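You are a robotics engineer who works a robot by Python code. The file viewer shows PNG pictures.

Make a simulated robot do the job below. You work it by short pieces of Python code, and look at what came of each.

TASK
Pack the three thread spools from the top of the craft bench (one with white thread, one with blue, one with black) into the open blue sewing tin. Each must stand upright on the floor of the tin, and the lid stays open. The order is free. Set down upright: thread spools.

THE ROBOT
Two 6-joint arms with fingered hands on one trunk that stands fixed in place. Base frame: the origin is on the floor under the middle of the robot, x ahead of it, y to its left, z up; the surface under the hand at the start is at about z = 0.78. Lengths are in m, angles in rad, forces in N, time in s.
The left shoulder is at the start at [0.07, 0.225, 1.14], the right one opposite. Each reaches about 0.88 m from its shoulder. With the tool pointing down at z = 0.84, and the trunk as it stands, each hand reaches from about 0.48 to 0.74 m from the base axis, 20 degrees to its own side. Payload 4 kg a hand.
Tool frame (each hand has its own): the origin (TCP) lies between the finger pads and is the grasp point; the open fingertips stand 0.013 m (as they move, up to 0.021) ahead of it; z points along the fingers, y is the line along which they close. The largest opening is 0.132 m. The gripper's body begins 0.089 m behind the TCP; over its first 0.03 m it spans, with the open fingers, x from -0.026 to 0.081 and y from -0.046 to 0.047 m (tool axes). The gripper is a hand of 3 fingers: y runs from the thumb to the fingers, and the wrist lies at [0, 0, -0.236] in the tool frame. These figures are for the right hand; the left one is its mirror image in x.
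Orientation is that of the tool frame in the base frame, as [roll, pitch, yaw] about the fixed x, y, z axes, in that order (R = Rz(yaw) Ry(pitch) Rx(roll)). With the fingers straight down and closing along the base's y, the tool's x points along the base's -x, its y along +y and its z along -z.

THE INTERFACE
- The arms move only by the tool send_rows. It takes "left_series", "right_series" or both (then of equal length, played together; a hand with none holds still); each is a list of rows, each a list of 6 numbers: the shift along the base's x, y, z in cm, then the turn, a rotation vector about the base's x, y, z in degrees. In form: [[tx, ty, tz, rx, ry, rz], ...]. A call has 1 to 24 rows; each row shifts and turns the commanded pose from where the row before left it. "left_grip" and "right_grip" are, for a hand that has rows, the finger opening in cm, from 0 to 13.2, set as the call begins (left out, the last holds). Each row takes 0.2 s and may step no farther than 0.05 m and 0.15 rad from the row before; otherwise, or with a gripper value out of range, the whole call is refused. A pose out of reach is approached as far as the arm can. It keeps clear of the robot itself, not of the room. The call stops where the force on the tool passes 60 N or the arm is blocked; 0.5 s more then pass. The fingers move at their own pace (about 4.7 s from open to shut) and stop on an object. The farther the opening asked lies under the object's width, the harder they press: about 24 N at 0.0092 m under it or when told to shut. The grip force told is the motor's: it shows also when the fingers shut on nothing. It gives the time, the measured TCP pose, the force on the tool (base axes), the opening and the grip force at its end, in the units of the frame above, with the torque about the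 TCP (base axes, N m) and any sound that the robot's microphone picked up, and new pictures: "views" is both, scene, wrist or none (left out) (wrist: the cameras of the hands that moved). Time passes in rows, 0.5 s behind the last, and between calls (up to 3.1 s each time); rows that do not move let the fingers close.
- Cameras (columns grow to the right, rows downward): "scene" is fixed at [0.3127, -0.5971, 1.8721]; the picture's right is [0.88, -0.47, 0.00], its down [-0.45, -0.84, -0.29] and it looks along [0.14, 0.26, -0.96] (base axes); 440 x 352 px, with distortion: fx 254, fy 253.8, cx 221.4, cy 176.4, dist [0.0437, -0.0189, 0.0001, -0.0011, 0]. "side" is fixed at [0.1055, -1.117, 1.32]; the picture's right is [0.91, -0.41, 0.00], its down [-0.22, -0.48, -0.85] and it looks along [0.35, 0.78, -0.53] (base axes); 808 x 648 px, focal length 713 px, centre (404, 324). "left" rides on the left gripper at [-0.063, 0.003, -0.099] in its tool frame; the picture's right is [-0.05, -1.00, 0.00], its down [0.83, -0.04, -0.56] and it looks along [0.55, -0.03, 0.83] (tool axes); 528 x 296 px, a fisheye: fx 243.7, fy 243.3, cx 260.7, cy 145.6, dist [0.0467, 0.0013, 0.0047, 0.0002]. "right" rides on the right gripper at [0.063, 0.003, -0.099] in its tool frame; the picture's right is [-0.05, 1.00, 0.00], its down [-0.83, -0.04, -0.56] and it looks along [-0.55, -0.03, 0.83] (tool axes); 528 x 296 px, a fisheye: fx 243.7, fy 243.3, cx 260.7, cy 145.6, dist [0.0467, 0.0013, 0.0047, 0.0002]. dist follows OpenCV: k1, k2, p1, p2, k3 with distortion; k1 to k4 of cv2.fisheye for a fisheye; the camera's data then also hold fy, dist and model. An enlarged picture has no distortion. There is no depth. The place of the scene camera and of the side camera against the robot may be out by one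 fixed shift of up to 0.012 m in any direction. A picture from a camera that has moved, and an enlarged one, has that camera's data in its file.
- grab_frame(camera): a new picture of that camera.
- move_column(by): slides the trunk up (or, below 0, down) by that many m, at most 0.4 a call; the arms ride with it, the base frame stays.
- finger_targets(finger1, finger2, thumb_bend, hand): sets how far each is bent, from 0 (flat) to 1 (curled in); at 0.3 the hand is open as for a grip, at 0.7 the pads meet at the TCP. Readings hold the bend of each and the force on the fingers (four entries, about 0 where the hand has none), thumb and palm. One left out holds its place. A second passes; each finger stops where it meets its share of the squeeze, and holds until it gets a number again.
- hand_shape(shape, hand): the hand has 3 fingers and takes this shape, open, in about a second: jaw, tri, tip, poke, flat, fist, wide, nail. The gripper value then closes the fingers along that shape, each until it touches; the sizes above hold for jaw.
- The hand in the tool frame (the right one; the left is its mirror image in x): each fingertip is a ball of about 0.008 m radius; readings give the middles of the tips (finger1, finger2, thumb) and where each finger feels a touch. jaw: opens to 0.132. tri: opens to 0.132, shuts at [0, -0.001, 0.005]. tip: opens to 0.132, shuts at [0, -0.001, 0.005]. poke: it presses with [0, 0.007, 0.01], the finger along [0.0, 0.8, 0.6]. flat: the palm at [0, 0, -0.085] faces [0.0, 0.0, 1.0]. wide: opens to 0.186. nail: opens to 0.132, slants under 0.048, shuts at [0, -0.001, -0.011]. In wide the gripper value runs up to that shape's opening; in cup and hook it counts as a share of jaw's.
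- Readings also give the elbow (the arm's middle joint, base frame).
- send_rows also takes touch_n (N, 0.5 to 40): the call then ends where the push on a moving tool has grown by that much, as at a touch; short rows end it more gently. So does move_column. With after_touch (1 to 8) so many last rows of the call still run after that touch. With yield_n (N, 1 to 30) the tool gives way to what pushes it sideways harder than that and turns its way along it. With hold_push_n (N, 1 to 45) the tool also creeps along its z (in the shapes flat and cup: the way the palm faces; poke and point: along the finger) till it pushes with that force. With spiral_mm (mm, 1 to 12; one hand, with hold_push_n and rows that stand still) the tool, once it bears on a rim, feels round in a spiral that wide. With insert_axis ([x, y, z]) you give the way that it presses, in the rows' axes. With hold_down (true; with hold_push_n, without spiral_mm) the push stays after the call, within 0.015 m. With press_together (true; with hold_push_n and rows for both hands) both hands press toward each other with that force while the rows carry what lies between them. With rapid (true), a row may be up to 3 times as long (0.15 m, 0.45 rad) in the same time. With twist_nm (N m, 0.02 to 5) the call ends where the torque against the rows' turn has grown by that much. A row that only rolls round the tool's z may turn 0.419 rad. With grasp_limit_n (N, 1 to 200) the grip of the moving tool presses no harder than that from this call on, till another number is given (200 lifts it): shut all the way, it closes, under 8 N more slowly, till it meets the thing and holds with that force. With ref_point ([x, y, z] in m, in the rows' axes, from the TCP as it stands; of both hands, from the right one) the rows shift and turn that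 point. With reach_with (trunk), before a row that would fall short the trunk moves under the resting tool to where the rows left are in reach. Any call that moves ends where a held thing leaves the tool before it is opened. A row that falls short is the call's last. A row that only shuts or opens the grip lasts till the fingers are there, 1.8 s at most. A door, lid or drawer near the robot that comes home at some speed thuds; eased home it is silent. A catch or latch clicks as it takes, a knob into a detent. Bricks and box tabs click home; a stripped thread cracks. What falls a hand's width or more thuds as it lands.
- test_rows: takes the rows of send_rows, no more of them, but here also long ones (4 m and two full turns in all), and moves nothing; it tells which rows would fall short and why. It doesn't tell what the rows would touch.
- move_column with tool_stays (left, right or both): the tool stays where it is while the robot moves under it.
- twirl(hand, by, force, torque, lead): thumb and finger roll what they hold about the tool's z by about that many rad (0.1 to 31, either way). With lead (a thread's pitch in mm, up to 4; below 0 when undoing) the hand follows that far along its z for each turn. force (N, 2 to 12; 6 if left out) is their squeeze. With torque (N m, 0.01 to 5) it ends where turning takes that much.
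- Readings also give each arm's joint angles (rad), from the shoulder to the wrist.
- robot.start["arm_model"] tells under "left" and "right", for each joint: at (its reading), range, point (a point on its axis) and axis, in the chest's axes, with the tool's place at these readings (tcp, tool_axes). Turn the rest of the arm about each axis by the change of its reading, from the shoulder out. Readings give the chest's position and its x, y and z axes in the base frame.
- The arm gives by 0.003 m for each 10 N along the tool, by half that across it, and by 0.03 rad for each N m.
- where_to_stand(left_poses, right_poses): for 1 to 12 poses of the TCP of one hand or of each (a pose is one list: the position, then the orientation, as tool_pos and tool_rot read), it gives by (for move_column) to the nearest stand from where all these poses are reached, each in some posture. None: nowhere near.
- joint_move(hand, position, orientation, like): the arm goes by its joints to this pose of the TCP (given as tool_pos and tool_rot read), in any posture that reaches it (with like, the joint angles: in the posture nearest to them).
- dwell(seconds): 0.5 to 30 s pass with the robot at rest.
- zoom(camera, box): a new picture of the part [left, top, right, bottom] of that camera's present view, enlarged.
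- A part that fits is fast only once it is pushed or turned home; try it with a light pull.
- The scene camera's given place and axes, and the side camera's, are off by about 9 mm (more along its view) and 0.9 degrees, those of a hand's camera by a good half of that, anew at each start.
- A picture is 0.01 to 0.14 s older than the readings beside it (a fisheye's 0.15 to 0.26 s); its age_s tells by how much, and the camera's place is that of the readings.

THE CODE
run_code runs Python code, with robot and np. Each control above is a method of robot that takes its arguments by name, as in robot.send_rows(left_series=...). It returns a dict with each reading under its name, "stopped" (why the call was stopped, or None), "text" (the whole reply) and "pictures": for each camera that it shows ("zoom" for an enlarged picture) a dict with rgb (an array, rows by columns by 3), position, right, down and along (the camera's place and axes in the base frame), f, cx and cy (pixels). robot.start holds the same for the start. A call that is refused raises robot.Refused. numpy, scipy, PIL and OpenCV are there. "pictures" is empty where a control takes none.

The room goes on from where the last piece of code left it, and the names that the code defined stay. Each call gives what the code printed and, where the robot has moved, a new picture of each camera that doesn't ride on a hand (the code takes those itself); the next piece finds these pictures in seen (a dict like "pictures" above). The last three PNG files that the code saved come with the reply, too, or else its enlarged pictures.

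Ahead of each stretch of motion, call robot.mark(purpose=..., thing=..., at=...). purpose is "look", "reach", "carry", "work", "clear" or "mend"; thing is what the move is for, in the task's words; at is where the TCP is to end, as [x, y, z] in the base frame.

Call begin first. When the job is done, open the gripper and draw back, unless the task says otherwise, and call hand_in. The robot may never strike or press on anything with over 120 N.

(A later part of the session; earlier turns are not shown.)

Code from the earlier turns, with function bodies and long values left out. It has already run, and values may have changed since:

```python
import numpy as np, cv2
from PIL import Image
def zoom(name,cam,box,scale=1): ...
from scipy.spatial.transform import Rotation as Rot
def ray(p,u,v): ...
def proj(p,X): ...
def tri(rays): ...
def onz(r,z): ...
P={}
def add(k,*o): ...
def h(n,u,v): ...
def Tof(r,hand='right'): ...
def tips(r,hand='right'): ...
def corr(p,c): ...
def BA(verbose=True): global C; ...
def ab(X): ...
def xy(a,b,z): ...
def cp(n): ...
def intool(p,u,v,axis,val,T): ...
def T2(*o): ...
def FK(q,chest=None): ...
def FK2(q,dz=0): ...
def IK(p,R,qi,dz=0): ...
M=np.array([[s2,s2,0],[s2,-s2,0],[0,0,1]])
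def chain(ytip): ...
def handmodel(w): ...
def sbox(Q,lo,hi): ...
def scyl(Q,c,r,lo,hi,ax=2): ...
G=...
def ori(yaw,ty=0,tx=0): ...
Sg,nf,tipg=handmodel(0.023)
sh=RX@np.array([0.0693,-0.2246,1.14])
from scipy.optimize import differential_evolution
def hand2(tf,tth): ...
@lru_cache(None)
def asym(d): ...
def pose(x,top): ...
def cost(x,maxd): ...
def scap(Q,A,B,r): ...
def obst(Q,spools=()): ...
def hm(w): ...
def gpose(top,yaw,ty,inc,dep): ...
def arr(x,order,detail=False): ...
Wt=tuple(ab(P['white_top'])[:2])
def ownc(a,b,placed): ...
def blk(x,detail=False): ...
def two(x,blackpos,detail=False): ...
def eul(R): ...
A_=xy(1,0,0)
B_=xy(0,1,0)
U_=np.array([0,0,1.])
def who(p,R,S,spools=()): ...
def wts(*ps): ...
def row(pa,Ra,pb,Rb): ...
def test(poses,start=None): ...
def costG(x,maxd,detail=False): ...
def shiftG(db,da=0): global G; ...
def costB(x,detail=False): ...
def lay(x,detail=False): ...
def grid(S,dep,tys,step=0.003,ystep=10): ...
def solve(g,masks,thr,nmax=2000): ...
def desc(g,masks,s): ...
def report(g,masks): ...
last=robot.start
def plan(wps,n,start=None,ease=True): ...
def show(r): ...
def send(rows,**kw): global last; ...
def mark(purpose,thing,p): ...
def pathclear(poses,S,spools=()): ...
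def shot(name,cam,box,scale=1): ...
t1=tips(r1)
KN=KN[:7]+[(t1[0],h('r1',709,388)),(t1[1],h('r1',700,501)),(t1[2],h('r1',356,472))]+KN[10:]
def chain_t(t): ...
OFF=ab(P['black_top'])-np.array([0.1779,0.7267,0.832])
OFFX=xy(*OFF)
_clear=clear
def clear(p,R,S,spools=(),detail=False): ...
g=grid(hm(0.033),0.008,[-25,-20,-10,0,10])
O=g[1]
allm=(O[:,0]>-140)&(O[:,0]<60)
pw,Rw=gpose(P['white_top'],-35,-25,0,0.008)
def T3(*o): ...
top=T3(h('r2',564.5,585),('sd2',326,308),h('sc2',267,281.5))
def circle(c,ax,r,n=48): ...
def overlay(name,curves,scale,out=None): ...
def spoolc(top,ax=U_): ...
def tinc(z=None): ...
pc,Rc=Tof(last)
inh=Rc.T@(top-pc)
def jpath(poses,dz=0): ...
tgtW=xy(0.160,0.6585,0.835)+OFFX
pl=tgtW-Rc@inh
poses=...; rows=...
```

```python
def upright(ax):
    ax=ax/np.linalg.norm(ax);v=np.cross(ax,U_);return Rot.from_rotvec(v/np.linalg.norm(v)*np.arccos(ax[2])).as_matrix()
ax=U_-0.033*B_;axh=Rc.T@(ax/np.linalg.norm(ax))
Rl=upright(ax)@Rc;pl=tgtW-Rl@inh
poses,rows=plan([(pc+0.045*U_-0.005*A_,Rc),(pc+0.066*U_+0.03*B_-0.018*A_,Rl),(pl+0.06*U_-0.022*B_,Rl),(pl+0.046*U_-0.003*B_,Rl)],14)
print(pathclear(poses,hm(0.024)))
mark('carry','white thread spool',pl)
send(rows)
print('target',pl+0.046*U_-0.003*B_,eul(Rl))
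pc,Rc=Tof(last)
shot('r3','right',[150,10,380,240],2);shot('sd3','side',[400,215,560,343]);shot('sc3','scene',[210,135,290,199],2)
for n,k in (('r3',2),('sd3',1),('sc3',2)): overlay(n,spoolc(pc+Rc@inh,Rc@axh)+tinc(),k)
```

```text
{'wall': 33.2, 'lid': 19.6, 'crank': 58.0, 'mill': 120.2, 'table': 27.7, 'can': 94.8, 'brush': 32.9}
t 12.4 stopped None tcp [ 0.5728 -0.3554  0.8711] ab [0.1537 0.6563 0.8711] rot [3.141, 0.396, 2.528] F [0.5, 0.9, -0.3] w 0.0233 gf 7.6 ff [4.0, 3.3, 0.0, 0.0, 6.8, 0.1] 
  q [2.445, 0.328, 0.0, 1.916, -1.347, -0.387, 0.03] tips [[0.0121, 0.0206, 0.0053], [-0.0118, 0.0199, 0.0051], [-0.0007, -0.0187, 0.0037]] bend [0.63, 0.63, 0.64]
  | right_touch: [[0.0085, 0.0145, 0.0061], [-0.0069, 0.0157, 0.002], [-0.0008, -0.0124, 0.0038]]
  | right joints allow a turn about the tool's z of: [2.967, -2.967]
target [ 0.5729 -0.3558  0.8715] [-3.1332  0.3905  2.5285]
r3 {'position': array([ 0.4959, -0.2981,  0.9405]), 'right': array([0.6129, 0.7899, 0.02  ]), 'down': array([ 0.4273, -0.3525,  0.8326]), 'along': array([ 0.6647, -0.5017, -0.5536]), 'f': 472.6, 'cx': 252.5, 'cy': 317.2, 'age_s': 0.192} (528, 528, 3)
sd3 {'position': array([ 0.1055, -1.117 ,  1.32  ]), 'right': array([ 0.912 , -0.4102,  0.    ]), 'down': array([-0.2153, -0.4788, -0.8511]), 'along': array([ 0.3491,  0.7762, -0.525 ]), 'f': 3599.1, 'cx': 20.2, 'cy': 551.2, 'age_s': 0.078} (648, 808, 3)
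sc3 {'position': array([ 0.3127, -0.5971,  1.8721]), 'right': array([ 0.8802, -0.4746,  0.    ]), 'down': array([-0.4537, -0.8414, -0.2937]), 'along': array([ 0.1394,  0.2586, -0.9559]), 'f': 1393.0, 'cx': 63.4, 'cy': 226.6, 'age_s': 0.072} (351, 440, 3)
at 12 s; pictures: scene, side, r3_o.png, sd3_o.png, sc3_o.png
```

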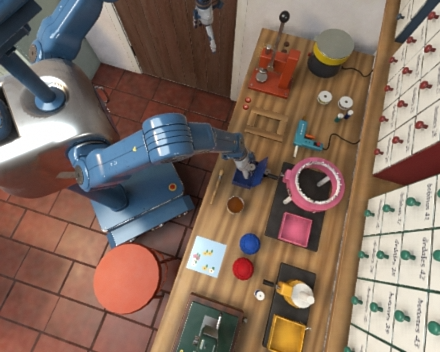

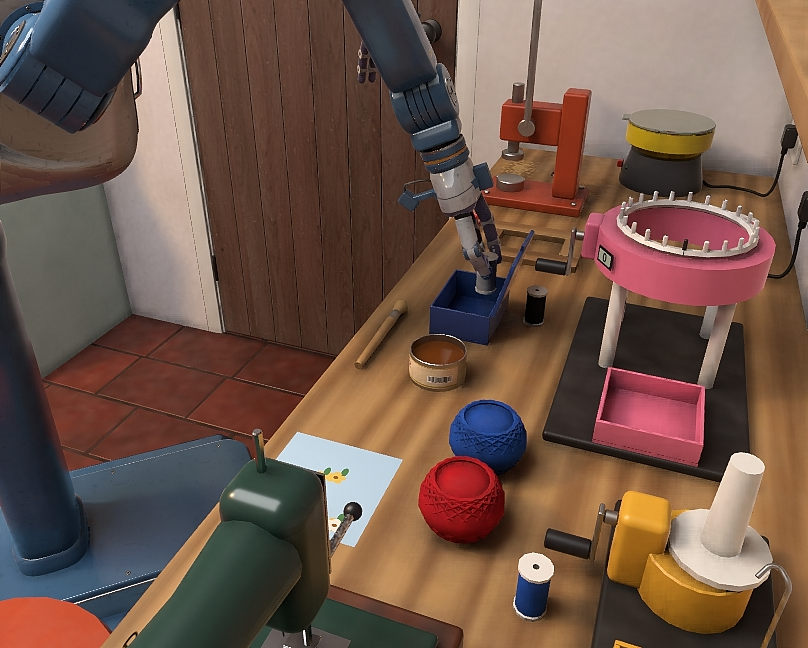

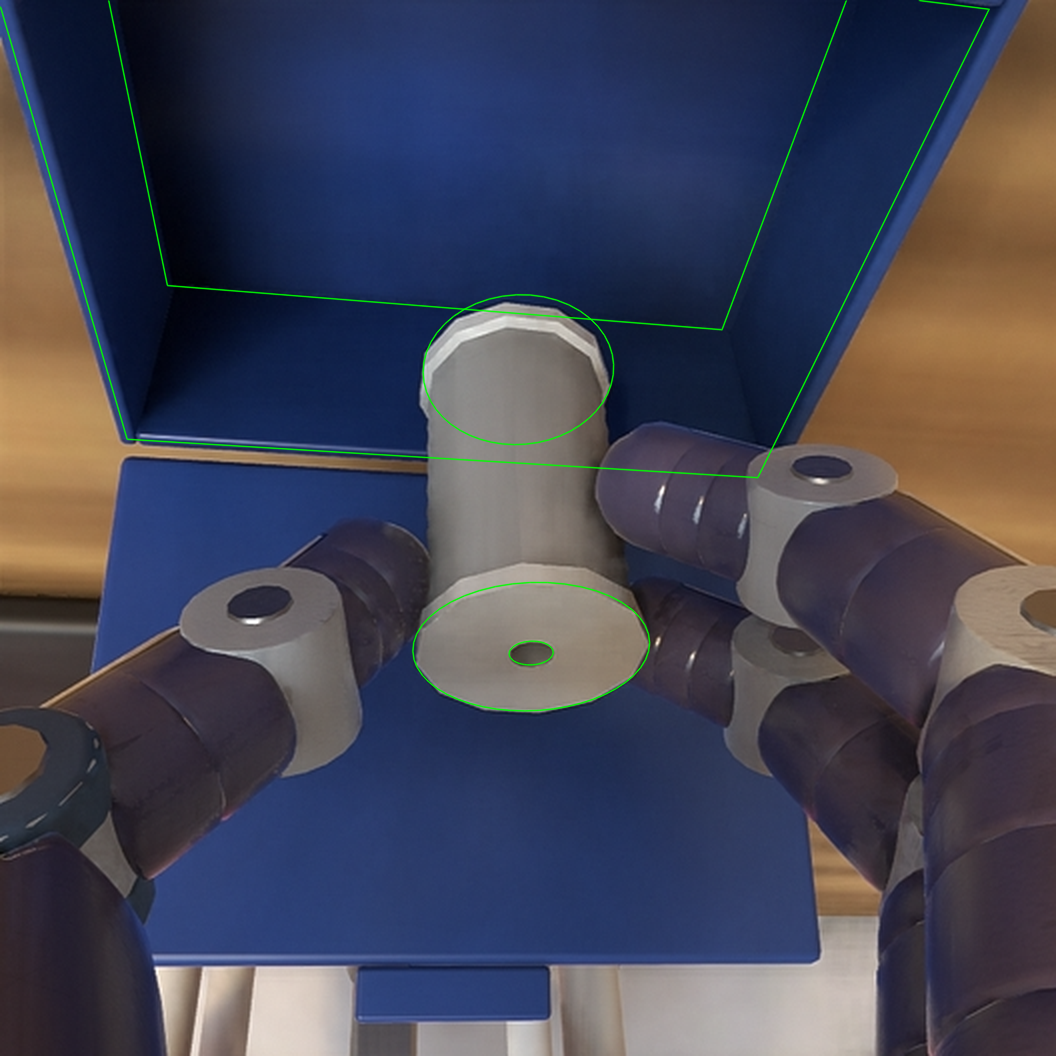

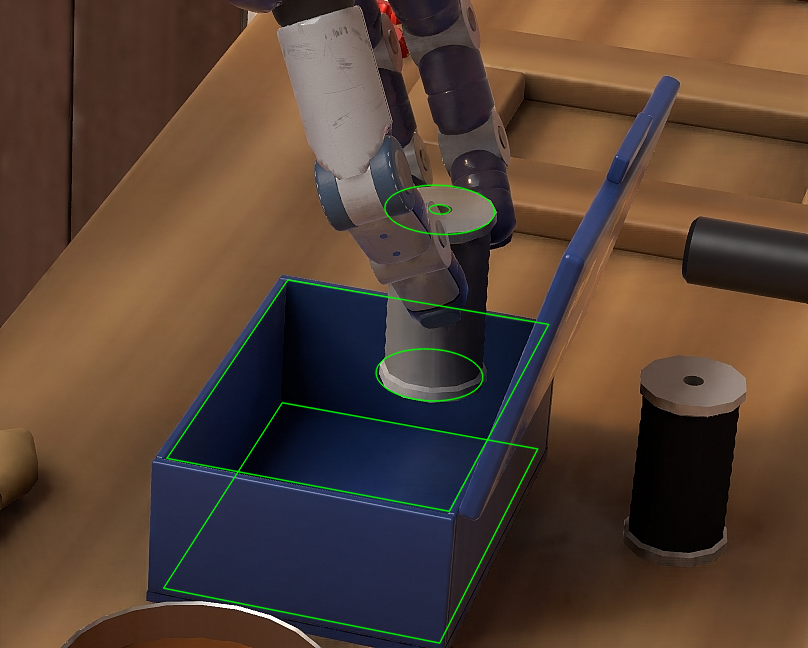

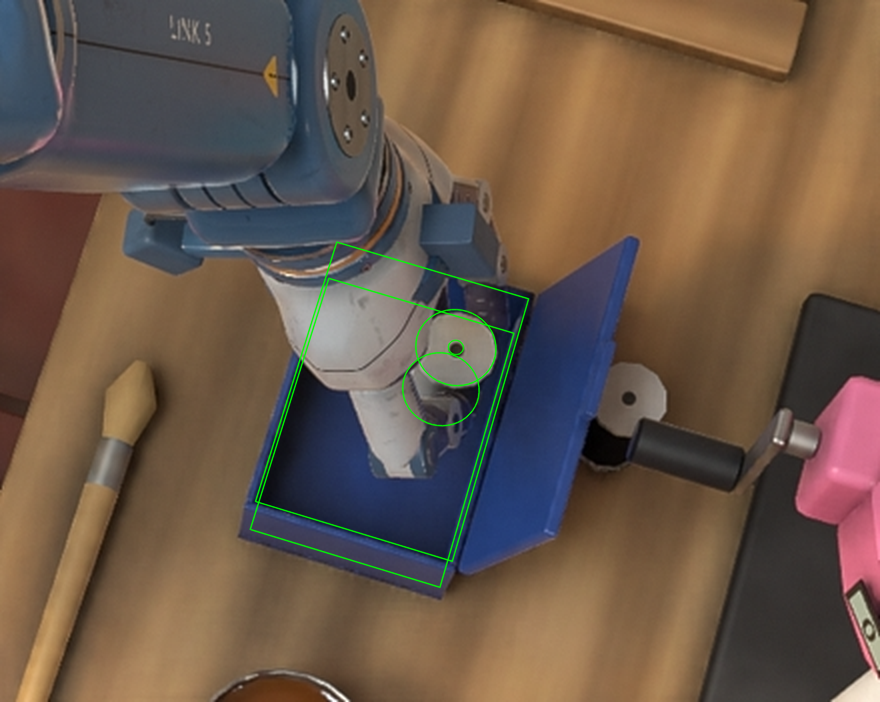

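```python
def lower(pl,Rl,n=5,extra=0.002,tn=3.0):
    poses,rows=plan([(pl+0.003*U_,Rl)],n,ease=False)
    rows+=[[0,0,-0.1,0,0,0]]*int(round((0.003+extra)/0.001))
    return send(rows,touch_n=tn)
pl=tgtW-0.0005*B_-Rl@inh
lower(pl,Rl,extra=0.001)
print('target',pl)
pc,Rc=Tof(last);print('spool top',ab(pc+Rc@inh)-OFF)
shot('r4','right',[150,10,380,240],2);shot('sd4','side',[400,225,560,353])
for n,k in (('r4',2),('sd4',1)): overlay(n,spoolc(pc+Rc@inh,Rc@axh)+tinc(),k,n)
```

```text
t 15.3 stopped None tcp [ 0.574  -0.3589  0.8256] ab [0.1521 0.6597 0.8256] rot [-3.135, 0.395, 2.532] F [-0.2, -0.4, 0.9] w 0.0229 gf 7.6 ff [3.7, 3.2, 0.1, 0.0, 6.3, 0.1] 
  q [2.316, 0.319, 0.0, 1.874, -1.541, -0.34, 0.232] tips [[0.0121, 0.0206, 0.0053], [-0.0118, 0.0199, 0.0051], [-0.0007, -0.0187, 0.0037]] bend [0.63, 0.63, 0.64]
  | right_touch: [[0.0093, 0.014, 0.0063], [-0.0068, 0.0151, 0.0031], [-0.0007, -0.0122, 0.0046]]
  | right joints allow a turn about the tool's z of: [2.793, -3.142]
target [ 0.5746 -0.3576  0.8255]
spool top [0.1586 0.6584 0.8351]
r4 {'position': array([ 0.4973, -0.3005,  0.8943]), 'right': array([0.6115, 0.7911, 0.0128]), 'down': array([ 0.4325, -0.3479,  0.8318]), 'along': array([ 0.6626, -0.5032, -0.5549]), 'f': 472.6, 'cx': 252.5, 'cy': 317.2, 'age_s': 0.179} (528, 528, 3)
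sd4 {'position': array([ 0.1055, -1.117 ,  1.32  ]), 'right': array([ 0.912 , -0.4102,  0.    ]), 'down': array([-0.2153, -0.4788, -0.8511]), 'along': array([ 0.3491,  0.7762, -0.525 ]), 'f': 3599.1, 'cx': 20.2, 'cy': 500.8, 'age_s': 0.099} (648, 808, 3)
at 15 s; pictures: scene, side, r4.png, sd4.png
```

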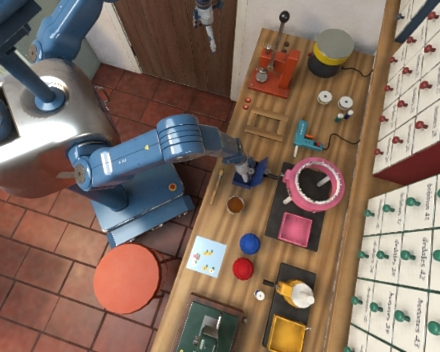

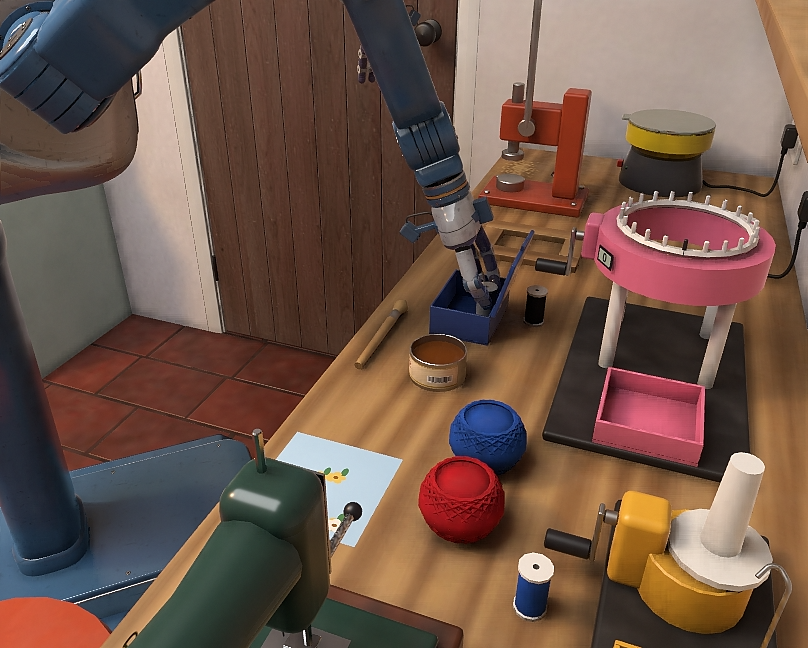

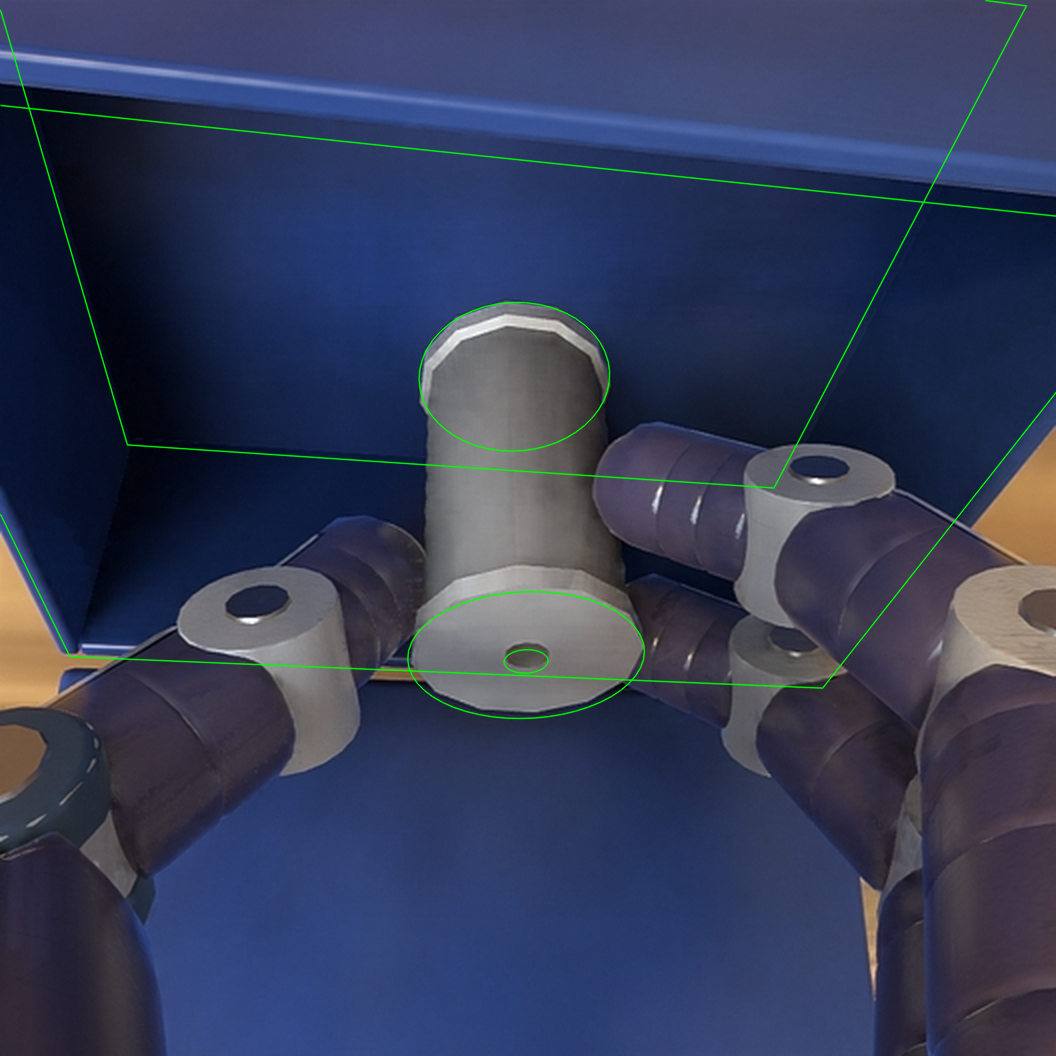

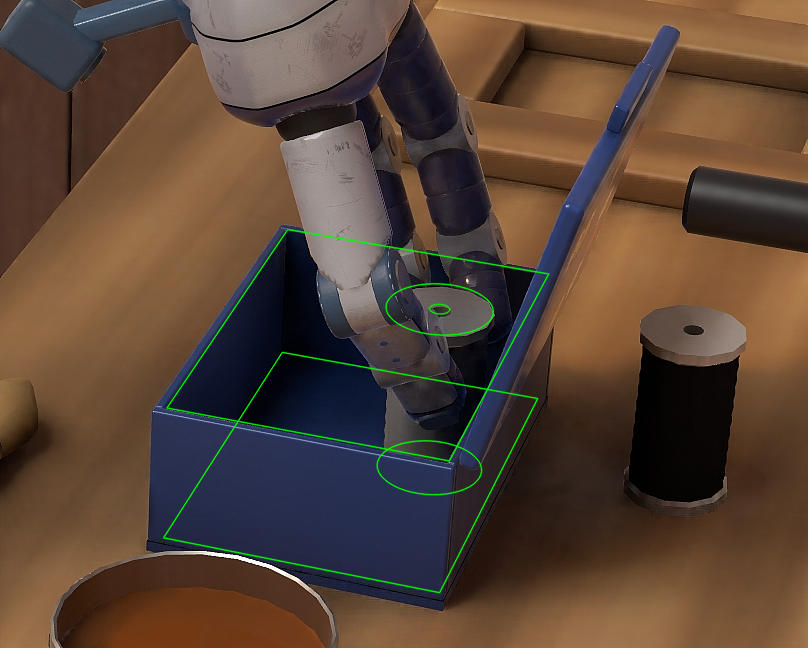

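```python
mark('clear','white thread spool',pc)
send([[0,0,0,0,0,0]],right_grip=4.4)
pc,Rc=Tof(last)
S44=hm(0.043)
def frontgap(p,R,S):
    # how far each digit can go toward -b before it meets the front wall
    Q=(p-OFFX+S[:nf,:3]@R.T)@M.T;r=S[:nf,3];hgt=np.maximum(Q[:,2]-G['rim'],0)
    gap=np.where(hgt<r,Q[:,1]-np.sqrt(np.maximum(r*r-hgt*hgt,0))-(G['b0']+0.002),9)
    return [(round(float(gap[i*21:i*21+21].min()),4),np.round(Q[i*21+np.argmin(gap[i*21:i*21+21])],4)) for i in range(3)]
for yaw in (-54,-56,-58):
    for ty in (-10,-20):
        print(yaw,ty,frontgap(xy(0.153,0.63,0.820)+OFFX,ori(yaw,ty),S44))
shot('r5','right',[150,10,380,240],2);shot('sd5','side',[400,225,560,353]);shot('sc5','scene',[210,135,290,199],2)
```

```text
t 16.5 stopped None tcp [ 0.5741 -0.3588  0.8255] ab [0.1522 0.6597 0.8255] rot [-3.133, 0.392, 2.531] F [-0.4, 0.2, 0.0] w 0.0431 gf 0.0 ff [0.1, 0.1, 0.0, 0.1, 0.0, 0.1] 
  q [2.316, 0.318, 0.0, 1.874, -1.541, -0.34, 0.232] tips [[0.0122, 0.0294, 0.0052], [-0.012, 0.0297, 0.0053], [0.0, -0.0313, 0.0038]] bend [0.57, 0.57, 0.57]
  | right joints allow a turn about the tool's z of: [2.793, -3.142]
-54 -10 [(0.0159, array([0.1923, 0.6229, 0.8257])), (0.0399, array([0.1865, 0.6464, 0.8267])), (0.0151, array([0.1159, 0.6227, 0.8278]))]
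-54 -20 [(0.0141, array([0.1969, 0.6205, 0.8294])), (0.0391, array([0.1867, 0.6451, 0.8285])), (0.0133, array([0.1143, 0.62  , 0.8305]))]
-56 -10 [(0.0173, array([0.1926, 0.6242, 0.8257])), (0.041, array([0.1859, 0.6476, 0.8267])), (0.0139, array([0.1162, 0.6214, 0.8278]))]
-56 -20 [(0.0156, array([0.1949, 0.6228, 0.8264])), (0.0403, array([0.1862, 0.6463, 0.8285])), (0.012, array([0.1147, 0.6187, 0.8305]))]
-58 -10 [(0.0187, array([0.1927, 0.6256, 0.8257])), (0.0422, array([0.1853, 0.6487, 0.8267])), (0.0126, array([0.1165, 0.6202, 0.8278]))]
-58 -20 [(0.0171, array([0.1952, 0.6242, 0.8264])), (0.0414, array([0.1856, 0.6474, 0.8285])), (0.0107, array([0.1151, 0.6173, 0.8305]))]
r5 {'position': array([ 0.4974, -0.3004,  0.8941]), 'right': array([0.6116, 0.791 , 0.0126]), 'down': array([ 0.4327, -0.3478,  0.8318]), 'along': array([ 0.6624, -0.5033, -0.555 ]), 'f': 472.6, 'cx': 252.5, 'cy': 317.2, 'age_s': 0.181} (528, 528, 3)
sd5 {'position': array([ 0.1055, -1.117 ,  1.32  ]), 'right': array([ 0.912 , -0.4102,  0.    ]), 'down': array([-0.2153, -0.4788, -0.8511]), 'along': array([ 0.3491,  0.7762, -0.525 ]), 'f': 3599.1, 'cx': 20.2, 'cy': 500.8, 'age_s': 0.1} (648, 808, 3)
sc5 {'position': array([ 0.3127, -0.5971,  1.8721]), 'right': array([ 0.8802, -0.4746,  0.    ]), 'down': array([-0.4537, -0.8414, -0.2937]), 'along': array([ 0.1394,  0.2586, -0.9559]), 'f': 1393.0, 'cx': 63.4, 'cy': 226.6, 'age_s': 0.095} (351, 440, 3)
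at 17 s; pictures: scene, side, r5.png, sd5.png, sc5.png
```

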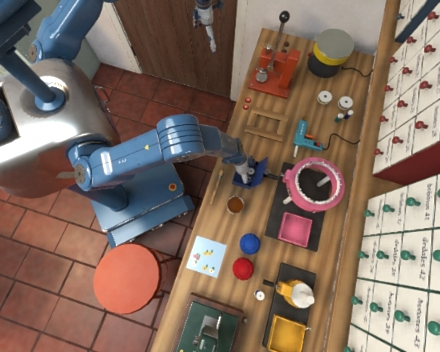

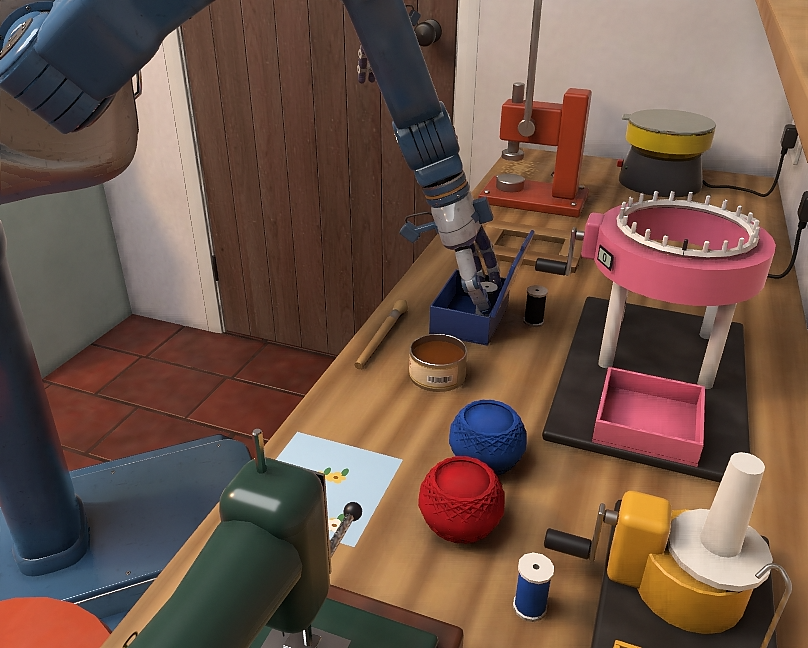

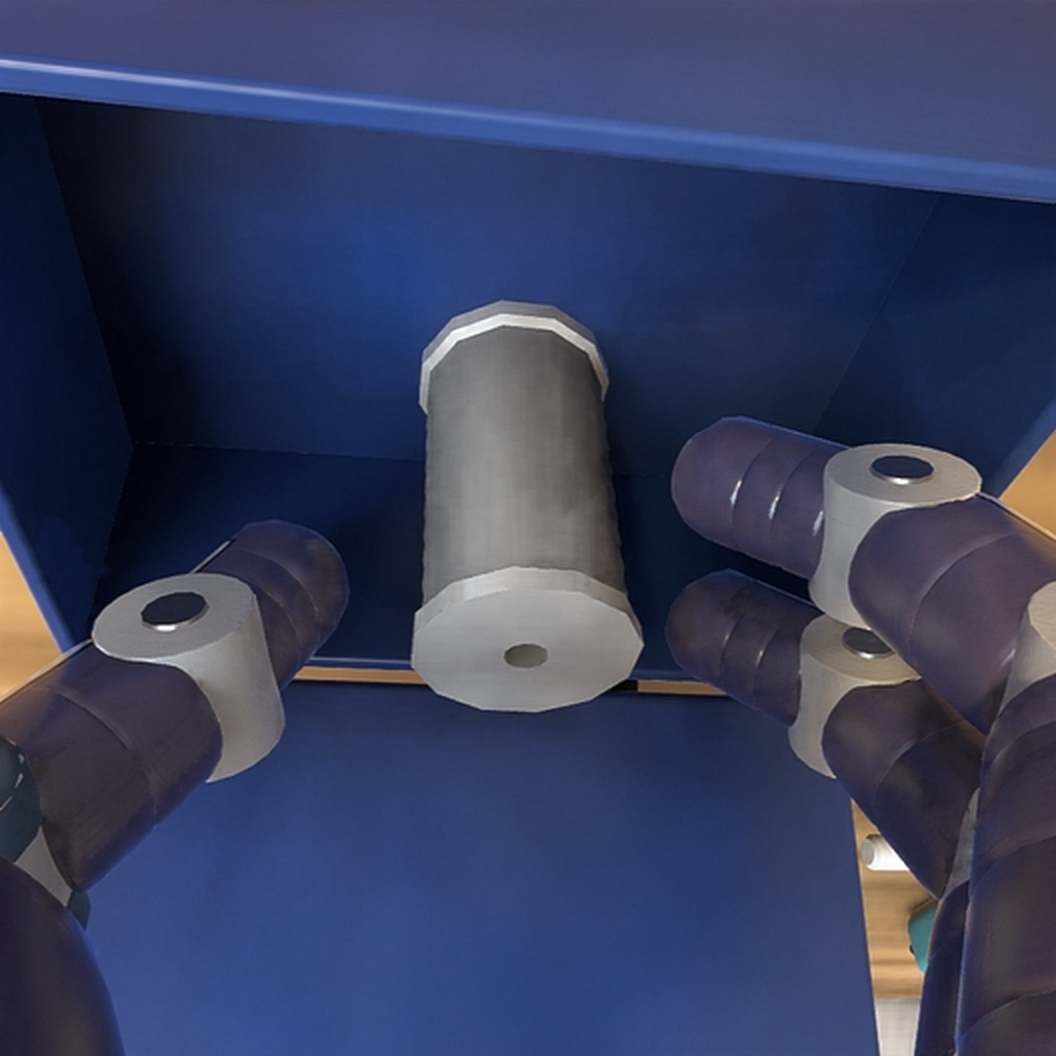

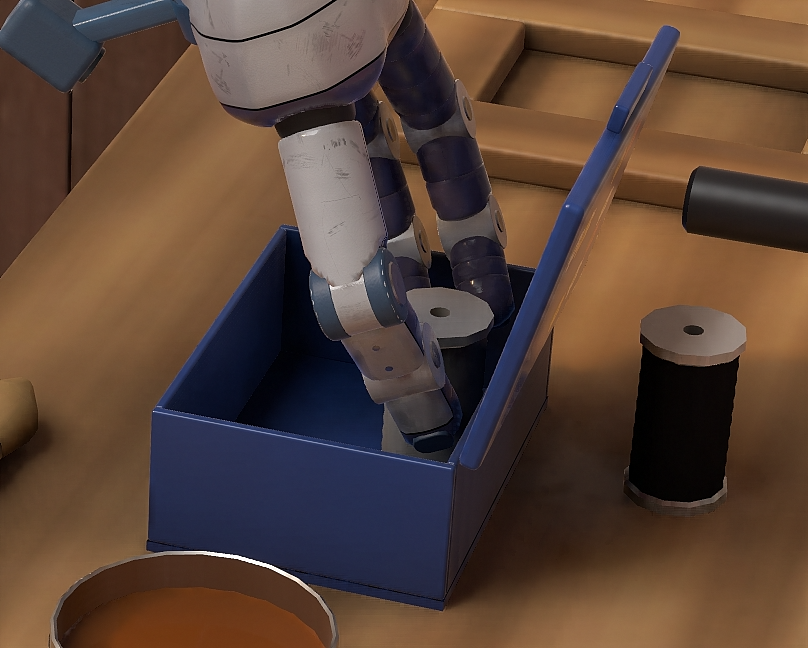

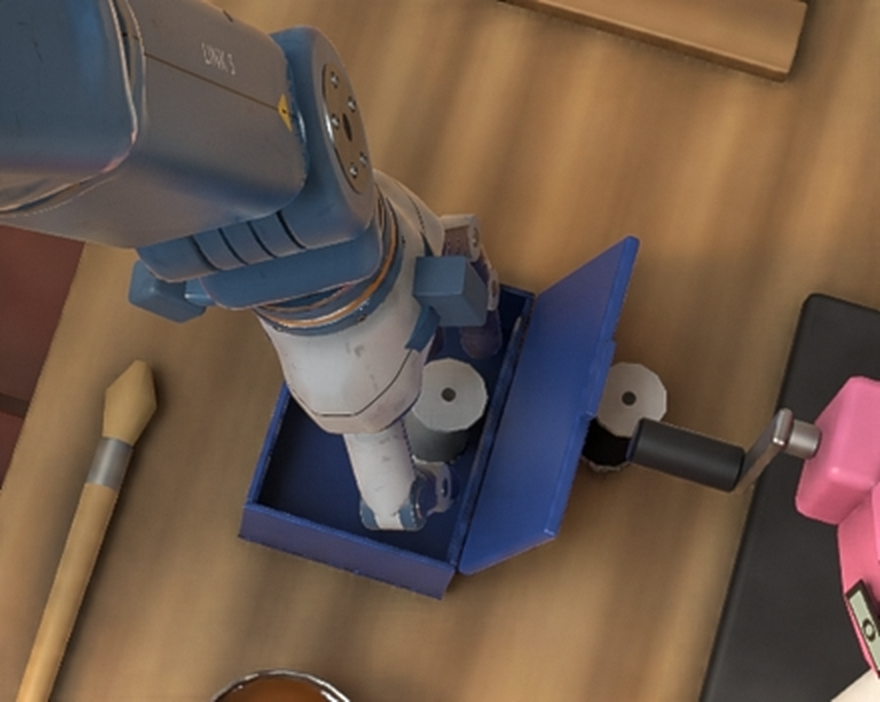

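```python
wtop=T3(h('r5',525.5,655),('sd5',440,312),h('sc5',448,394));Wm=(ab(wtop)-OFF)[:2];print(Wm)
Rh=ori(-53.5,-10)
pe=xy(0.153,0.5815,0.820)+OFFX
poses,rows=plan([(xy(0.1545,0.640,0.822)+OFFX,ori(-44,-16)),(xy(0.153,0.621,0.820)+OFFX,Rh)],9,ease=False)
pcl=pathclear(poses,S44,[tuple(Wm)]);print(pcl)
poses2,rows2=plan([(pe,Rh)],12,start=poses[-1])
assert pcl['sp0']>3 and pcl['wall']>2
mark('work','blue sewing tin (draw it 3 cm nearer to free the black spool)',pe)
send(rows+rows2,touch_n=6)
print('target',pe,eul(Rh))
shot('r6','right',[110,0,420,260],2);shot('sd6','side',[390,225,570,369]);shot('sc6','scene',[210,135,290,199],2)
```

```text
tri [0.1536 0.6595 0.8345] [0.5 0.3 0.7]
[0.1583 0.6587]
{'wall': 4.7, 'lid': 10.9, 'crank': 75.1, 'mill': 116.9, 'table': 25.0, 'can': 64.8, 'sp0': 3.7, 'brush': 65.7}
t 21.1 stopped None tcp [ 0.5169 -0.3044  0.8201] ab [0.1503 0.5807 0.8201] rot [3.14, 0.175, 2.202] F [0.0, -0.7, 0.7] w 0.0431 gf 0.0 ff [0.2, 0.1, 0.0, 0.1, 0.3, 0.1] 
  q [2.349, 0.199, 0.0, 1.937, -0.812, -0.361, -0.023] tips [[0.0122, 0.0294, 0.0052], [-0.012, 0.0297, 0.0053], [0.0, -0.0313, 0.0038]] bend [0.57, 0.57, 0.57]
  | right joints allow a turn about the tool's z of: [3.142, -2.793]
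target [ 0.5167 -0.3069  0.8206] [3.1416 0.1745 2.2078]
r6 {'position': array([ 0.4723, -0.2392,  0.9076]), 'right': array([0.8351, 0.55  , 0.0104]), 'down': array([ 0.3911, -0.6069,  0.6918]), 'along': array([ 0.3869, -0.5738, -0.722 ]), 'f': 322.7, 'cx': 254.3, 'cy': 295.6, 'age_s': 0.187} (528, 528, 3)
sd6 {'position': array([ 0.1055, -1.117 ,  1.32  ]), 'right': array([ 0.912 , -0.4102,  0.    ]), 'down': array([-0.2153, -0.4788, -0.8511]), 'along': array([ 0.3491,  0.7762, -0.525 ]), 'f': 3199.2, 'cx': 62.8, 'cy': 445.2, 'age_s': 0.107} (648, 808, 3)
sc6 {'position': array([ 0.3127, -0.5971,  1.8721]), 'right': array([ 0.8802, -0.4746,  0.    ]), 'down': array([-0.4537, -0.8414, -0.2937]), 'along': array([ 0.1394,  0.2586, -0.9559]), 'f': 1393.0, 'cx': 63.4, 'cy': 226.6, 'age_s': 0.101} (351, 440, 3)
at 21 s; pictures: scene, side, r6.png, sd6.png, sc6.png
```

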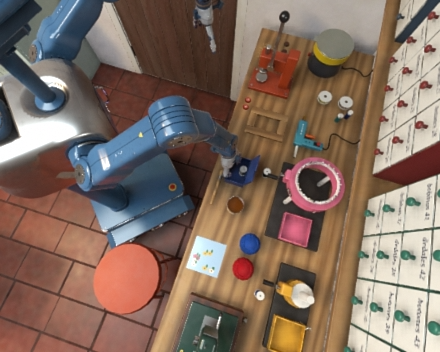

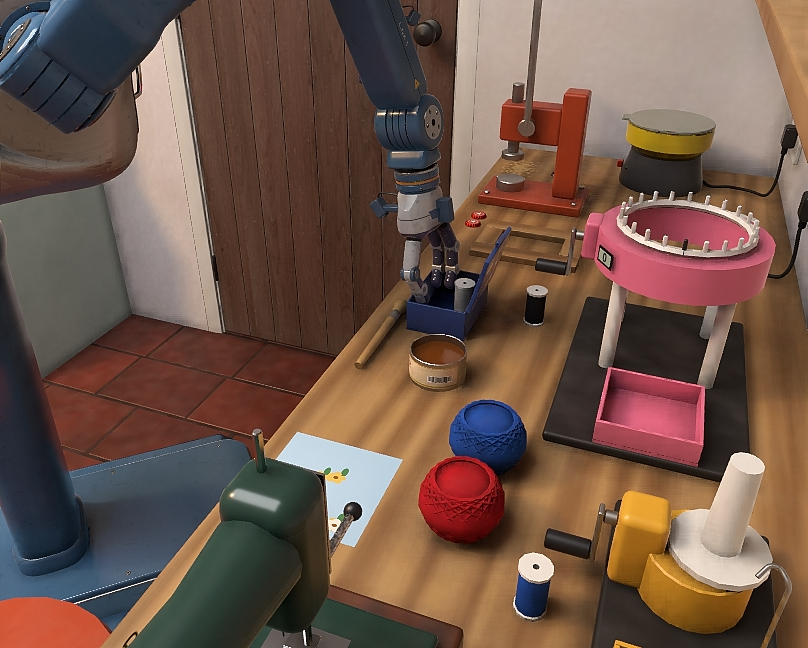

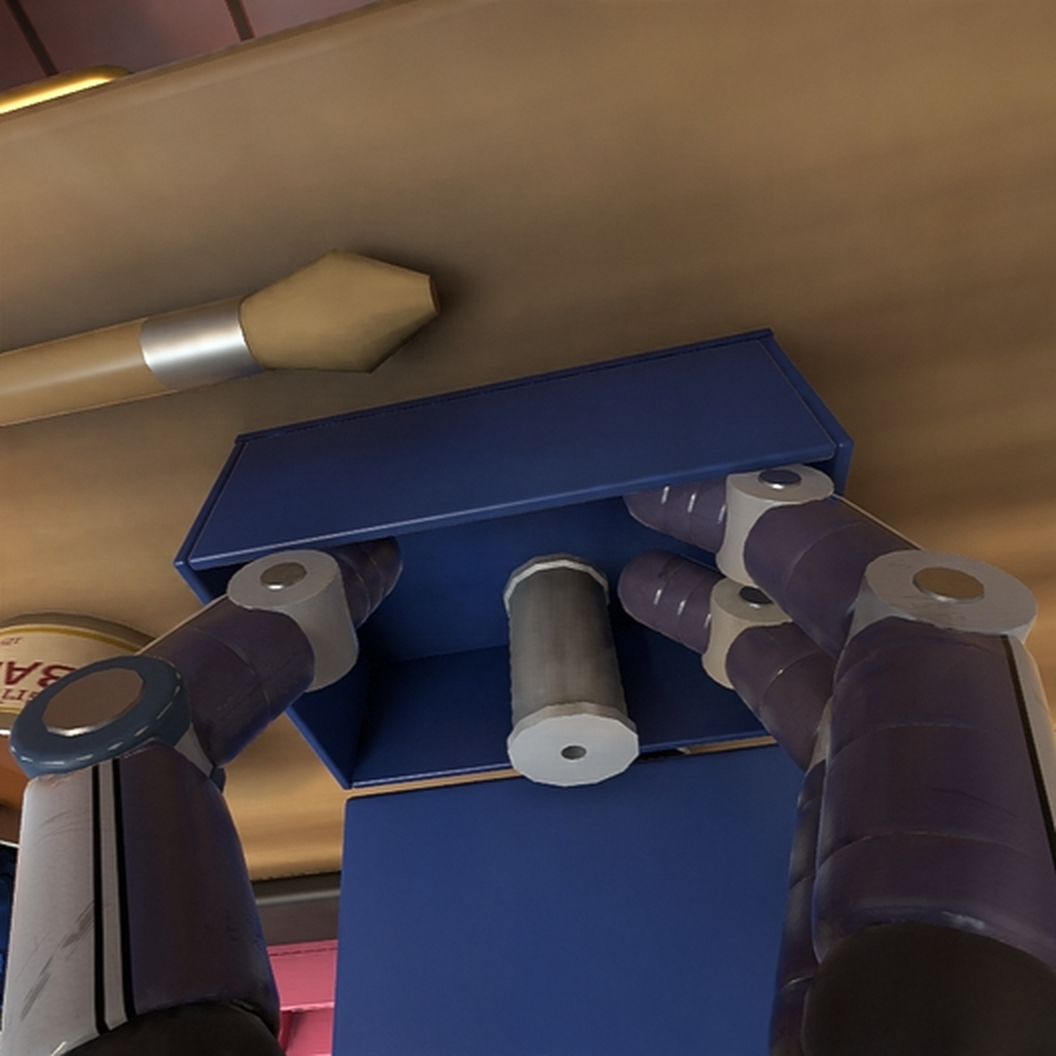

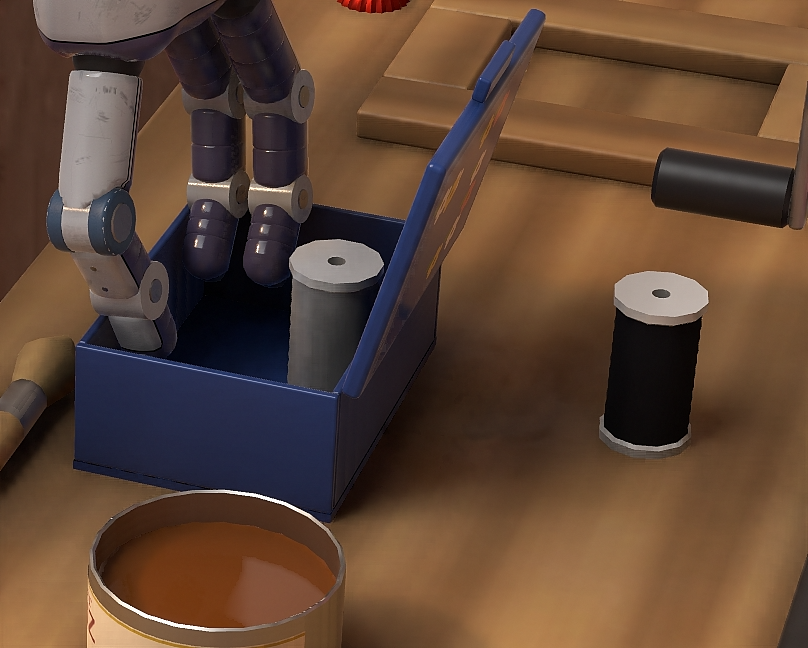

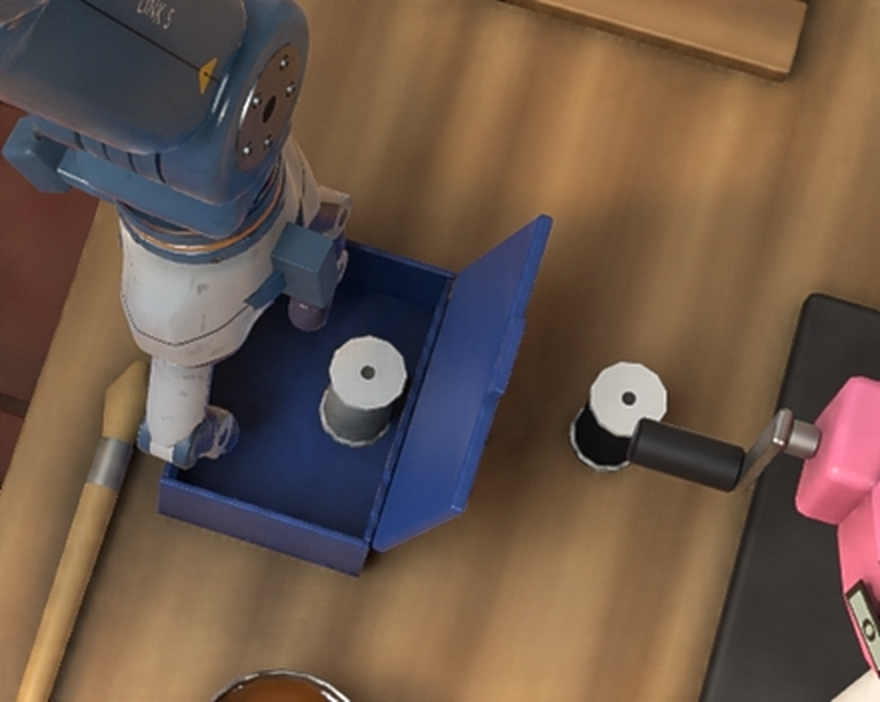

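```python
wtop2=T3(h('r6',574,752),('sd6',337,260),h('sc6',367.5,372.5))
nB=T3(h('r6',178,564),('sd6',78,344),h('sc6',165,477));nC=T3(h('r6',349,787),('sd6',338,394),h('sc6',370,543))
nLf=T3(('sd6',538,12),h('sc6',548,217));nLn=T3(('sd6',436,166),h('sc6',458,508))
print('shift white',ab(wtop2-wtop),'B',ab(nB-P['tinB_top']),'C',ab(nC-P['tinC_top']),'lid',ab(nLf-P['lid_far']),ab(nLn-P['lid_near']))
print('A',ab(onz(ray(cp('r6'),850/2,444/2),nB[2])),'B',ab(onz(ray(cp('r6'),178/2,564/2),nB[2])))
d=np.mean([ab(wtop2-wtop),ab(nB-P['tinB_top']),ab(nC-P['tinC_top']),ab(nLf-P['lid_far']),ab(nLn-P['lid_near'])],0);print(d)
shiftG(d[1],d[0]);Wm=tuple((ab(wtop2)-OFF)[:2]);print(G,Wm)
S33=hm(0.033)
def lay2(x,detail=False):
    placed=[Wm];out=[]
    for i in (0,5):
        a,b,yaw,ty,inc=x[i:i+5];p,R=gpose(xy(a,b,0.8345)+OFFX,yaw,ty,inc,0.008)
        if detail: print(' ',np.round(x[i:i+5],4),round(ownc(a,b,placed)*1000,1),clear(p,R,S33,placed,True))
        out.append(min(ownc(a,b,placed),clear(p,R,S33,placed)));placed.append((a,b))
    return -min(out)-0.1*sum(out)
for tyb in [(-8,-6),(-14,-12)]:
  for incb in [(-5,5),(3,5),(-5,-3)]:
    s_=differential_evolution(lay2,[(.115,.14),(.59,.615),(-15,30),tyb,incb,(.155,.18),(.58,.60),(-85,-50),(-4,-3),(4.5,5.5)],seed=0,maxiter=100,popsize=8,polish=False,recombination=0.9,tol=1e-3)
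    lay2(s_.x,True);print()
for yaw in (-10,-25,-40):
    for ty,inc in [(-7,4),(-7,0),(-7,-4),(-12,0),(-12,-4)]:
        p,R=gpose(P['blue_top'],yaw,ty,inc,0.008);w=p-0.236*R[:,2]
        Q=(p+S44[:,:3]@R.T)@M.T
        print(yaw,ty,inc,round(np.linalg.norm(w-sh),3),'ycrank',round((scap(Q,ab(P['ycrank_end']),ab(P['ycrank_base']),0.009)-S44[:,3]).min(),4),test([(p+0.1*U_,R),(p,R)],Tof(last)).split('\n')[0][:150])
```

```text
tri [0.1533 0.627  0.8342] [0.8 0.8 1.2]
   tri [0.0906 0.5628 0.8242] [0.4 0.7 0.8]
   tri [0.0899 0.6468 0.8237] [0.7 1.  1. ]
   tri [0.2056 0.6744 0.9066] [0. 0.]
   tri [0.0875 0.6726 0.9076] [0. 0.]
shift white [-0.0003 -0.0325 -0.0003] B [ 0.0012 -0.0342 -0.0012] C [ 0.0004 -0.0343 -0.0017] lid [-0.0015 -0.0327 -0.0006] [-0.0012 -0.0341  0.0001]
A [0.2086 0.5636 0.8242] B [0.0911 0.5624 0.8242]
[-0.0003 -0.0336 -0.0007]
{'a0': np.float64(0.09250705506179965), 'a1': np.float64(0.21150705506179965), 'b0': np.float64(0.5624466511227262), 'b1': np.float64(0.6479466511227262), 'rim': 0.825, 'hinge': array([0.6511, 0.8255]), 'top': array([0.6732, 0.909 ]), 'crank': (0.142, 0.89), 'cb': 0.7265} (np.float64(0.15795705721948722), np.float64(0.6261900060258154))
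  [ 0.1286  0.6074  5.4451 -6.0101  0.1608] 4.8 {'wall': 4.8, 'lid': 4.8, 'crank': 81.7, 'mill': 133.0, 'table': 35.9, 'can': 57.2, 'sp0': 6.1, 'brush': 39.9}
  [  0.1625   0.5856 -58.5644  -3.1126   4.7924] 5.1 {'wall': 5.1, 'lid': 36.1, 'crank': 106.7, 'mill': 154.6, 'table': 34.3, 'can': 95.9, 'sp0': 10.4, 'sp1': 5.1, 'brush': 38.7}

  [ 0.1278  0.609   4.9453 -6.0079  3.0022] 4.7 {'wall': 4.6, 'lid': 4.6, 'crank': 81.9, 'mill': 135.3, 'table': 34.2, 'can': 57.2, 'sp0': 4.6, 'brush': 40.1}
  [  0.161    0.5864 -58.5712  -3.3428   5.0741] 5.9 {'wall': 5.8, 'lid': 35.3, 'crank': 106.1, 'mill': 154.1, 'table': 34.0, 'can': 94.4, 'sp0': 8.9, 'sp1': 5.8, 'brush': 39.3}

  [ 0.1303  0.6058  5.1148 -6.151  -3.0078] 4.4 {'wall': 4.4, 'lid': 4.4, 'crank': 81.3, 'mill': 130.8, 'table': 34.2, 'can': 56.8, 'sp0': 7.2, 'brush': 39.1}
  [  0.1636   0.5894 -68.1991  -3.0044   4.5125] 7.2 {'wall': 4.4, 'lid': 27.3, 'crank': 102.1, 'mill': 150.5, 'table': 34.5, 'can': 99.6, 'sp0': 4.5, 'sp1': 4.4, 'brush': 38.4}

  [  0.1289   0.6088   6.1533 -12.0045   0.024 ] 3.8 {'wall': 3.8, 'lid': 3.8, 'crank': 84.7, 'mill': 138.6, 'table': 33.5, 'can': 55.5, 'sp0': 5.1, 'brush': 39.5}
  [  0.1616   0.5864 -58.9574  -3.293    4.7751] 6.0 {'wall': 5.6, 'lid': 35.1, 'crank': 106.0, 'mill': 154.1, 'table': 34.2, 'can': 94.9, 'sp0': 9.0, 'sp1': 5.6, 'brush': 39.2}

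  [  0.1276   0.6106   5.3341 -12.       3.0023] 4.1 {'wall': 3.4, 'lid': 3.6, 'crank': 85.2, 'mill': 140.1, 'table': 31.7, 'can': 55.1, 'sp0': 3.4, 'brush': 39.5}
  [  0.1605   0.5875 -59.2184  -3.3316   4.6422] 7.0 {'wall': 6.5, 'lid': 34.0, 'crank': 105.0, 'mill': 153.1, 'table': 34.3, 'can': 93.6, 'sp0': 7.4, 'sp1': 6.5, 'brush': 39.8}

  [  0.1303   0.6073   7.1284 -12.0065  -3.0064] 3.5 {'wall': 3.5, 'lid': 3.5, 'crank': 84.1, 'mill': 135.8, 'table': 33.0, 'can': 55.2, 'sp0': 6.8, 'brush': 38.6}
  [  0.1627   0.5865 -60.877   -3.0791   4.7744] 6.0 {'wall': 4.9, 'lid': 33.9, 'crank': 105.4, 'mill': 153.5, 'table': 34.3, 'can': 96.7, 'sp0': 8.9, 'sp1': 4.9, 'brush': 38.6}

-10 -7 4 0.612 ycrank 0.0048 right hand would fall short: row 1, 2 (row 1: joint 1 at its end (1 is at the shoulder); short by 0.277 m and 0.401 rad; another posture of the arm re
-10 -7 0 0.626 ycrank 0.0058 right hand would fall short: row 1, 2 (row 1: joint 1 at its end (1 is at the shoulder); short by 0.286 m and 0.419 rad; another posture of the arm re
-10 -7 -4 0.64 ycrank 0.0063 right hand would fall short: row 1, 2 (row 1: joint 1 at its end (1 is at the shoulder); short by 0.295 m and 0.436 rad; the last pose is in reach wit
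-10 -12 0 0.615 ycrank 0.006 right hand would fall short: row 1, 2 (row 1: joint 1 at its end (1 is at the shoulder); short by 0.301 m and 0.436 rad; another posture of the arm re
-10 -12 -4 0.629 ycrank 0.0065 right hand would fall short: row 1, 2 (row 1: joint 1 at its end (1 is at the shoulder); short by 0.309 m and 0.454 rad; another posture of the arm re
-25 -7 4 0.609 ycrank 0.002 right hand would fall short: row 1, 2 (row 1: joint 1 at its end (1 is at the shoulder); short by 0.265 m and 0.244 rad; another posture of the arm re
-25 -7 0 0.62 ycrank 0.0039 right hand would fall short: row 1, 2 (row 1: joint 1 at its end (1 is at the shoulder); short by 0.277 m and 0.262 rad; another posture of the arm re
-25 -7 -4 0.631 ycrank 0.0048 right hand would fall short: row 1, 2 (row 1: joint 1 at its end (1 is at the shoulder); short by 0.289 m and 0.279 rad; another posture of the arm re
-25 -12 0 0.605 ycrank 0.004 right hand would fall short: row 1, 2 (row 1: joint 1 at its end (1 is at the shoulder); short by 0.295 m and 0.279 rad; another posture of the arm re
-25 -12 -4 0.616 ycrank 0.005 right hand would fall short: row 1, 2 (row 1: joint 1 at its end (1 is at the shoulder); short by 0.302 m and 0.297 rad; another posture of the arm re
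-40 -7 4 0.608 ycrank 0.0028 right hand would fall short: row 1, 2 (row 1: joint 1 at its end (1 is at the shoulder); short by 0.253 m and 0.122 rad; another posture of the arm re
-40 -7 0 0.615 ycrank 0.005 right hand would fall short: row 1, 2 (row 1: joint 1 at its end (1 is at the shoulder); short by 0.272 m and 0.122 rad; another posture of the arm re
-40 -7 -4 0.622 ycrank 0.006 right hand would fall short: row 1, 2 (row 1: joint 1 at its end (1 is at the shoulder); short by 0.287 m and 0.14 rad; another posture of the arm rea
-40 -12 0 0.597 ycrank 0.005 right hand would fall short: row 1, 2 (row 1: joint 1 at its end (1 is at the shoulder); short by 0.286 m and 0.122 rad; another posture of the arm re
-40 -12 -4 0.605 ycrank 0.0061 right hand would fall short: row 1, 2 (row 1: joint 1 at its end (1 is at the shoulder); short by 0.298 m and 0.14 rad; another posture of the arm rea
at 21 s; pictures: scene, side
```

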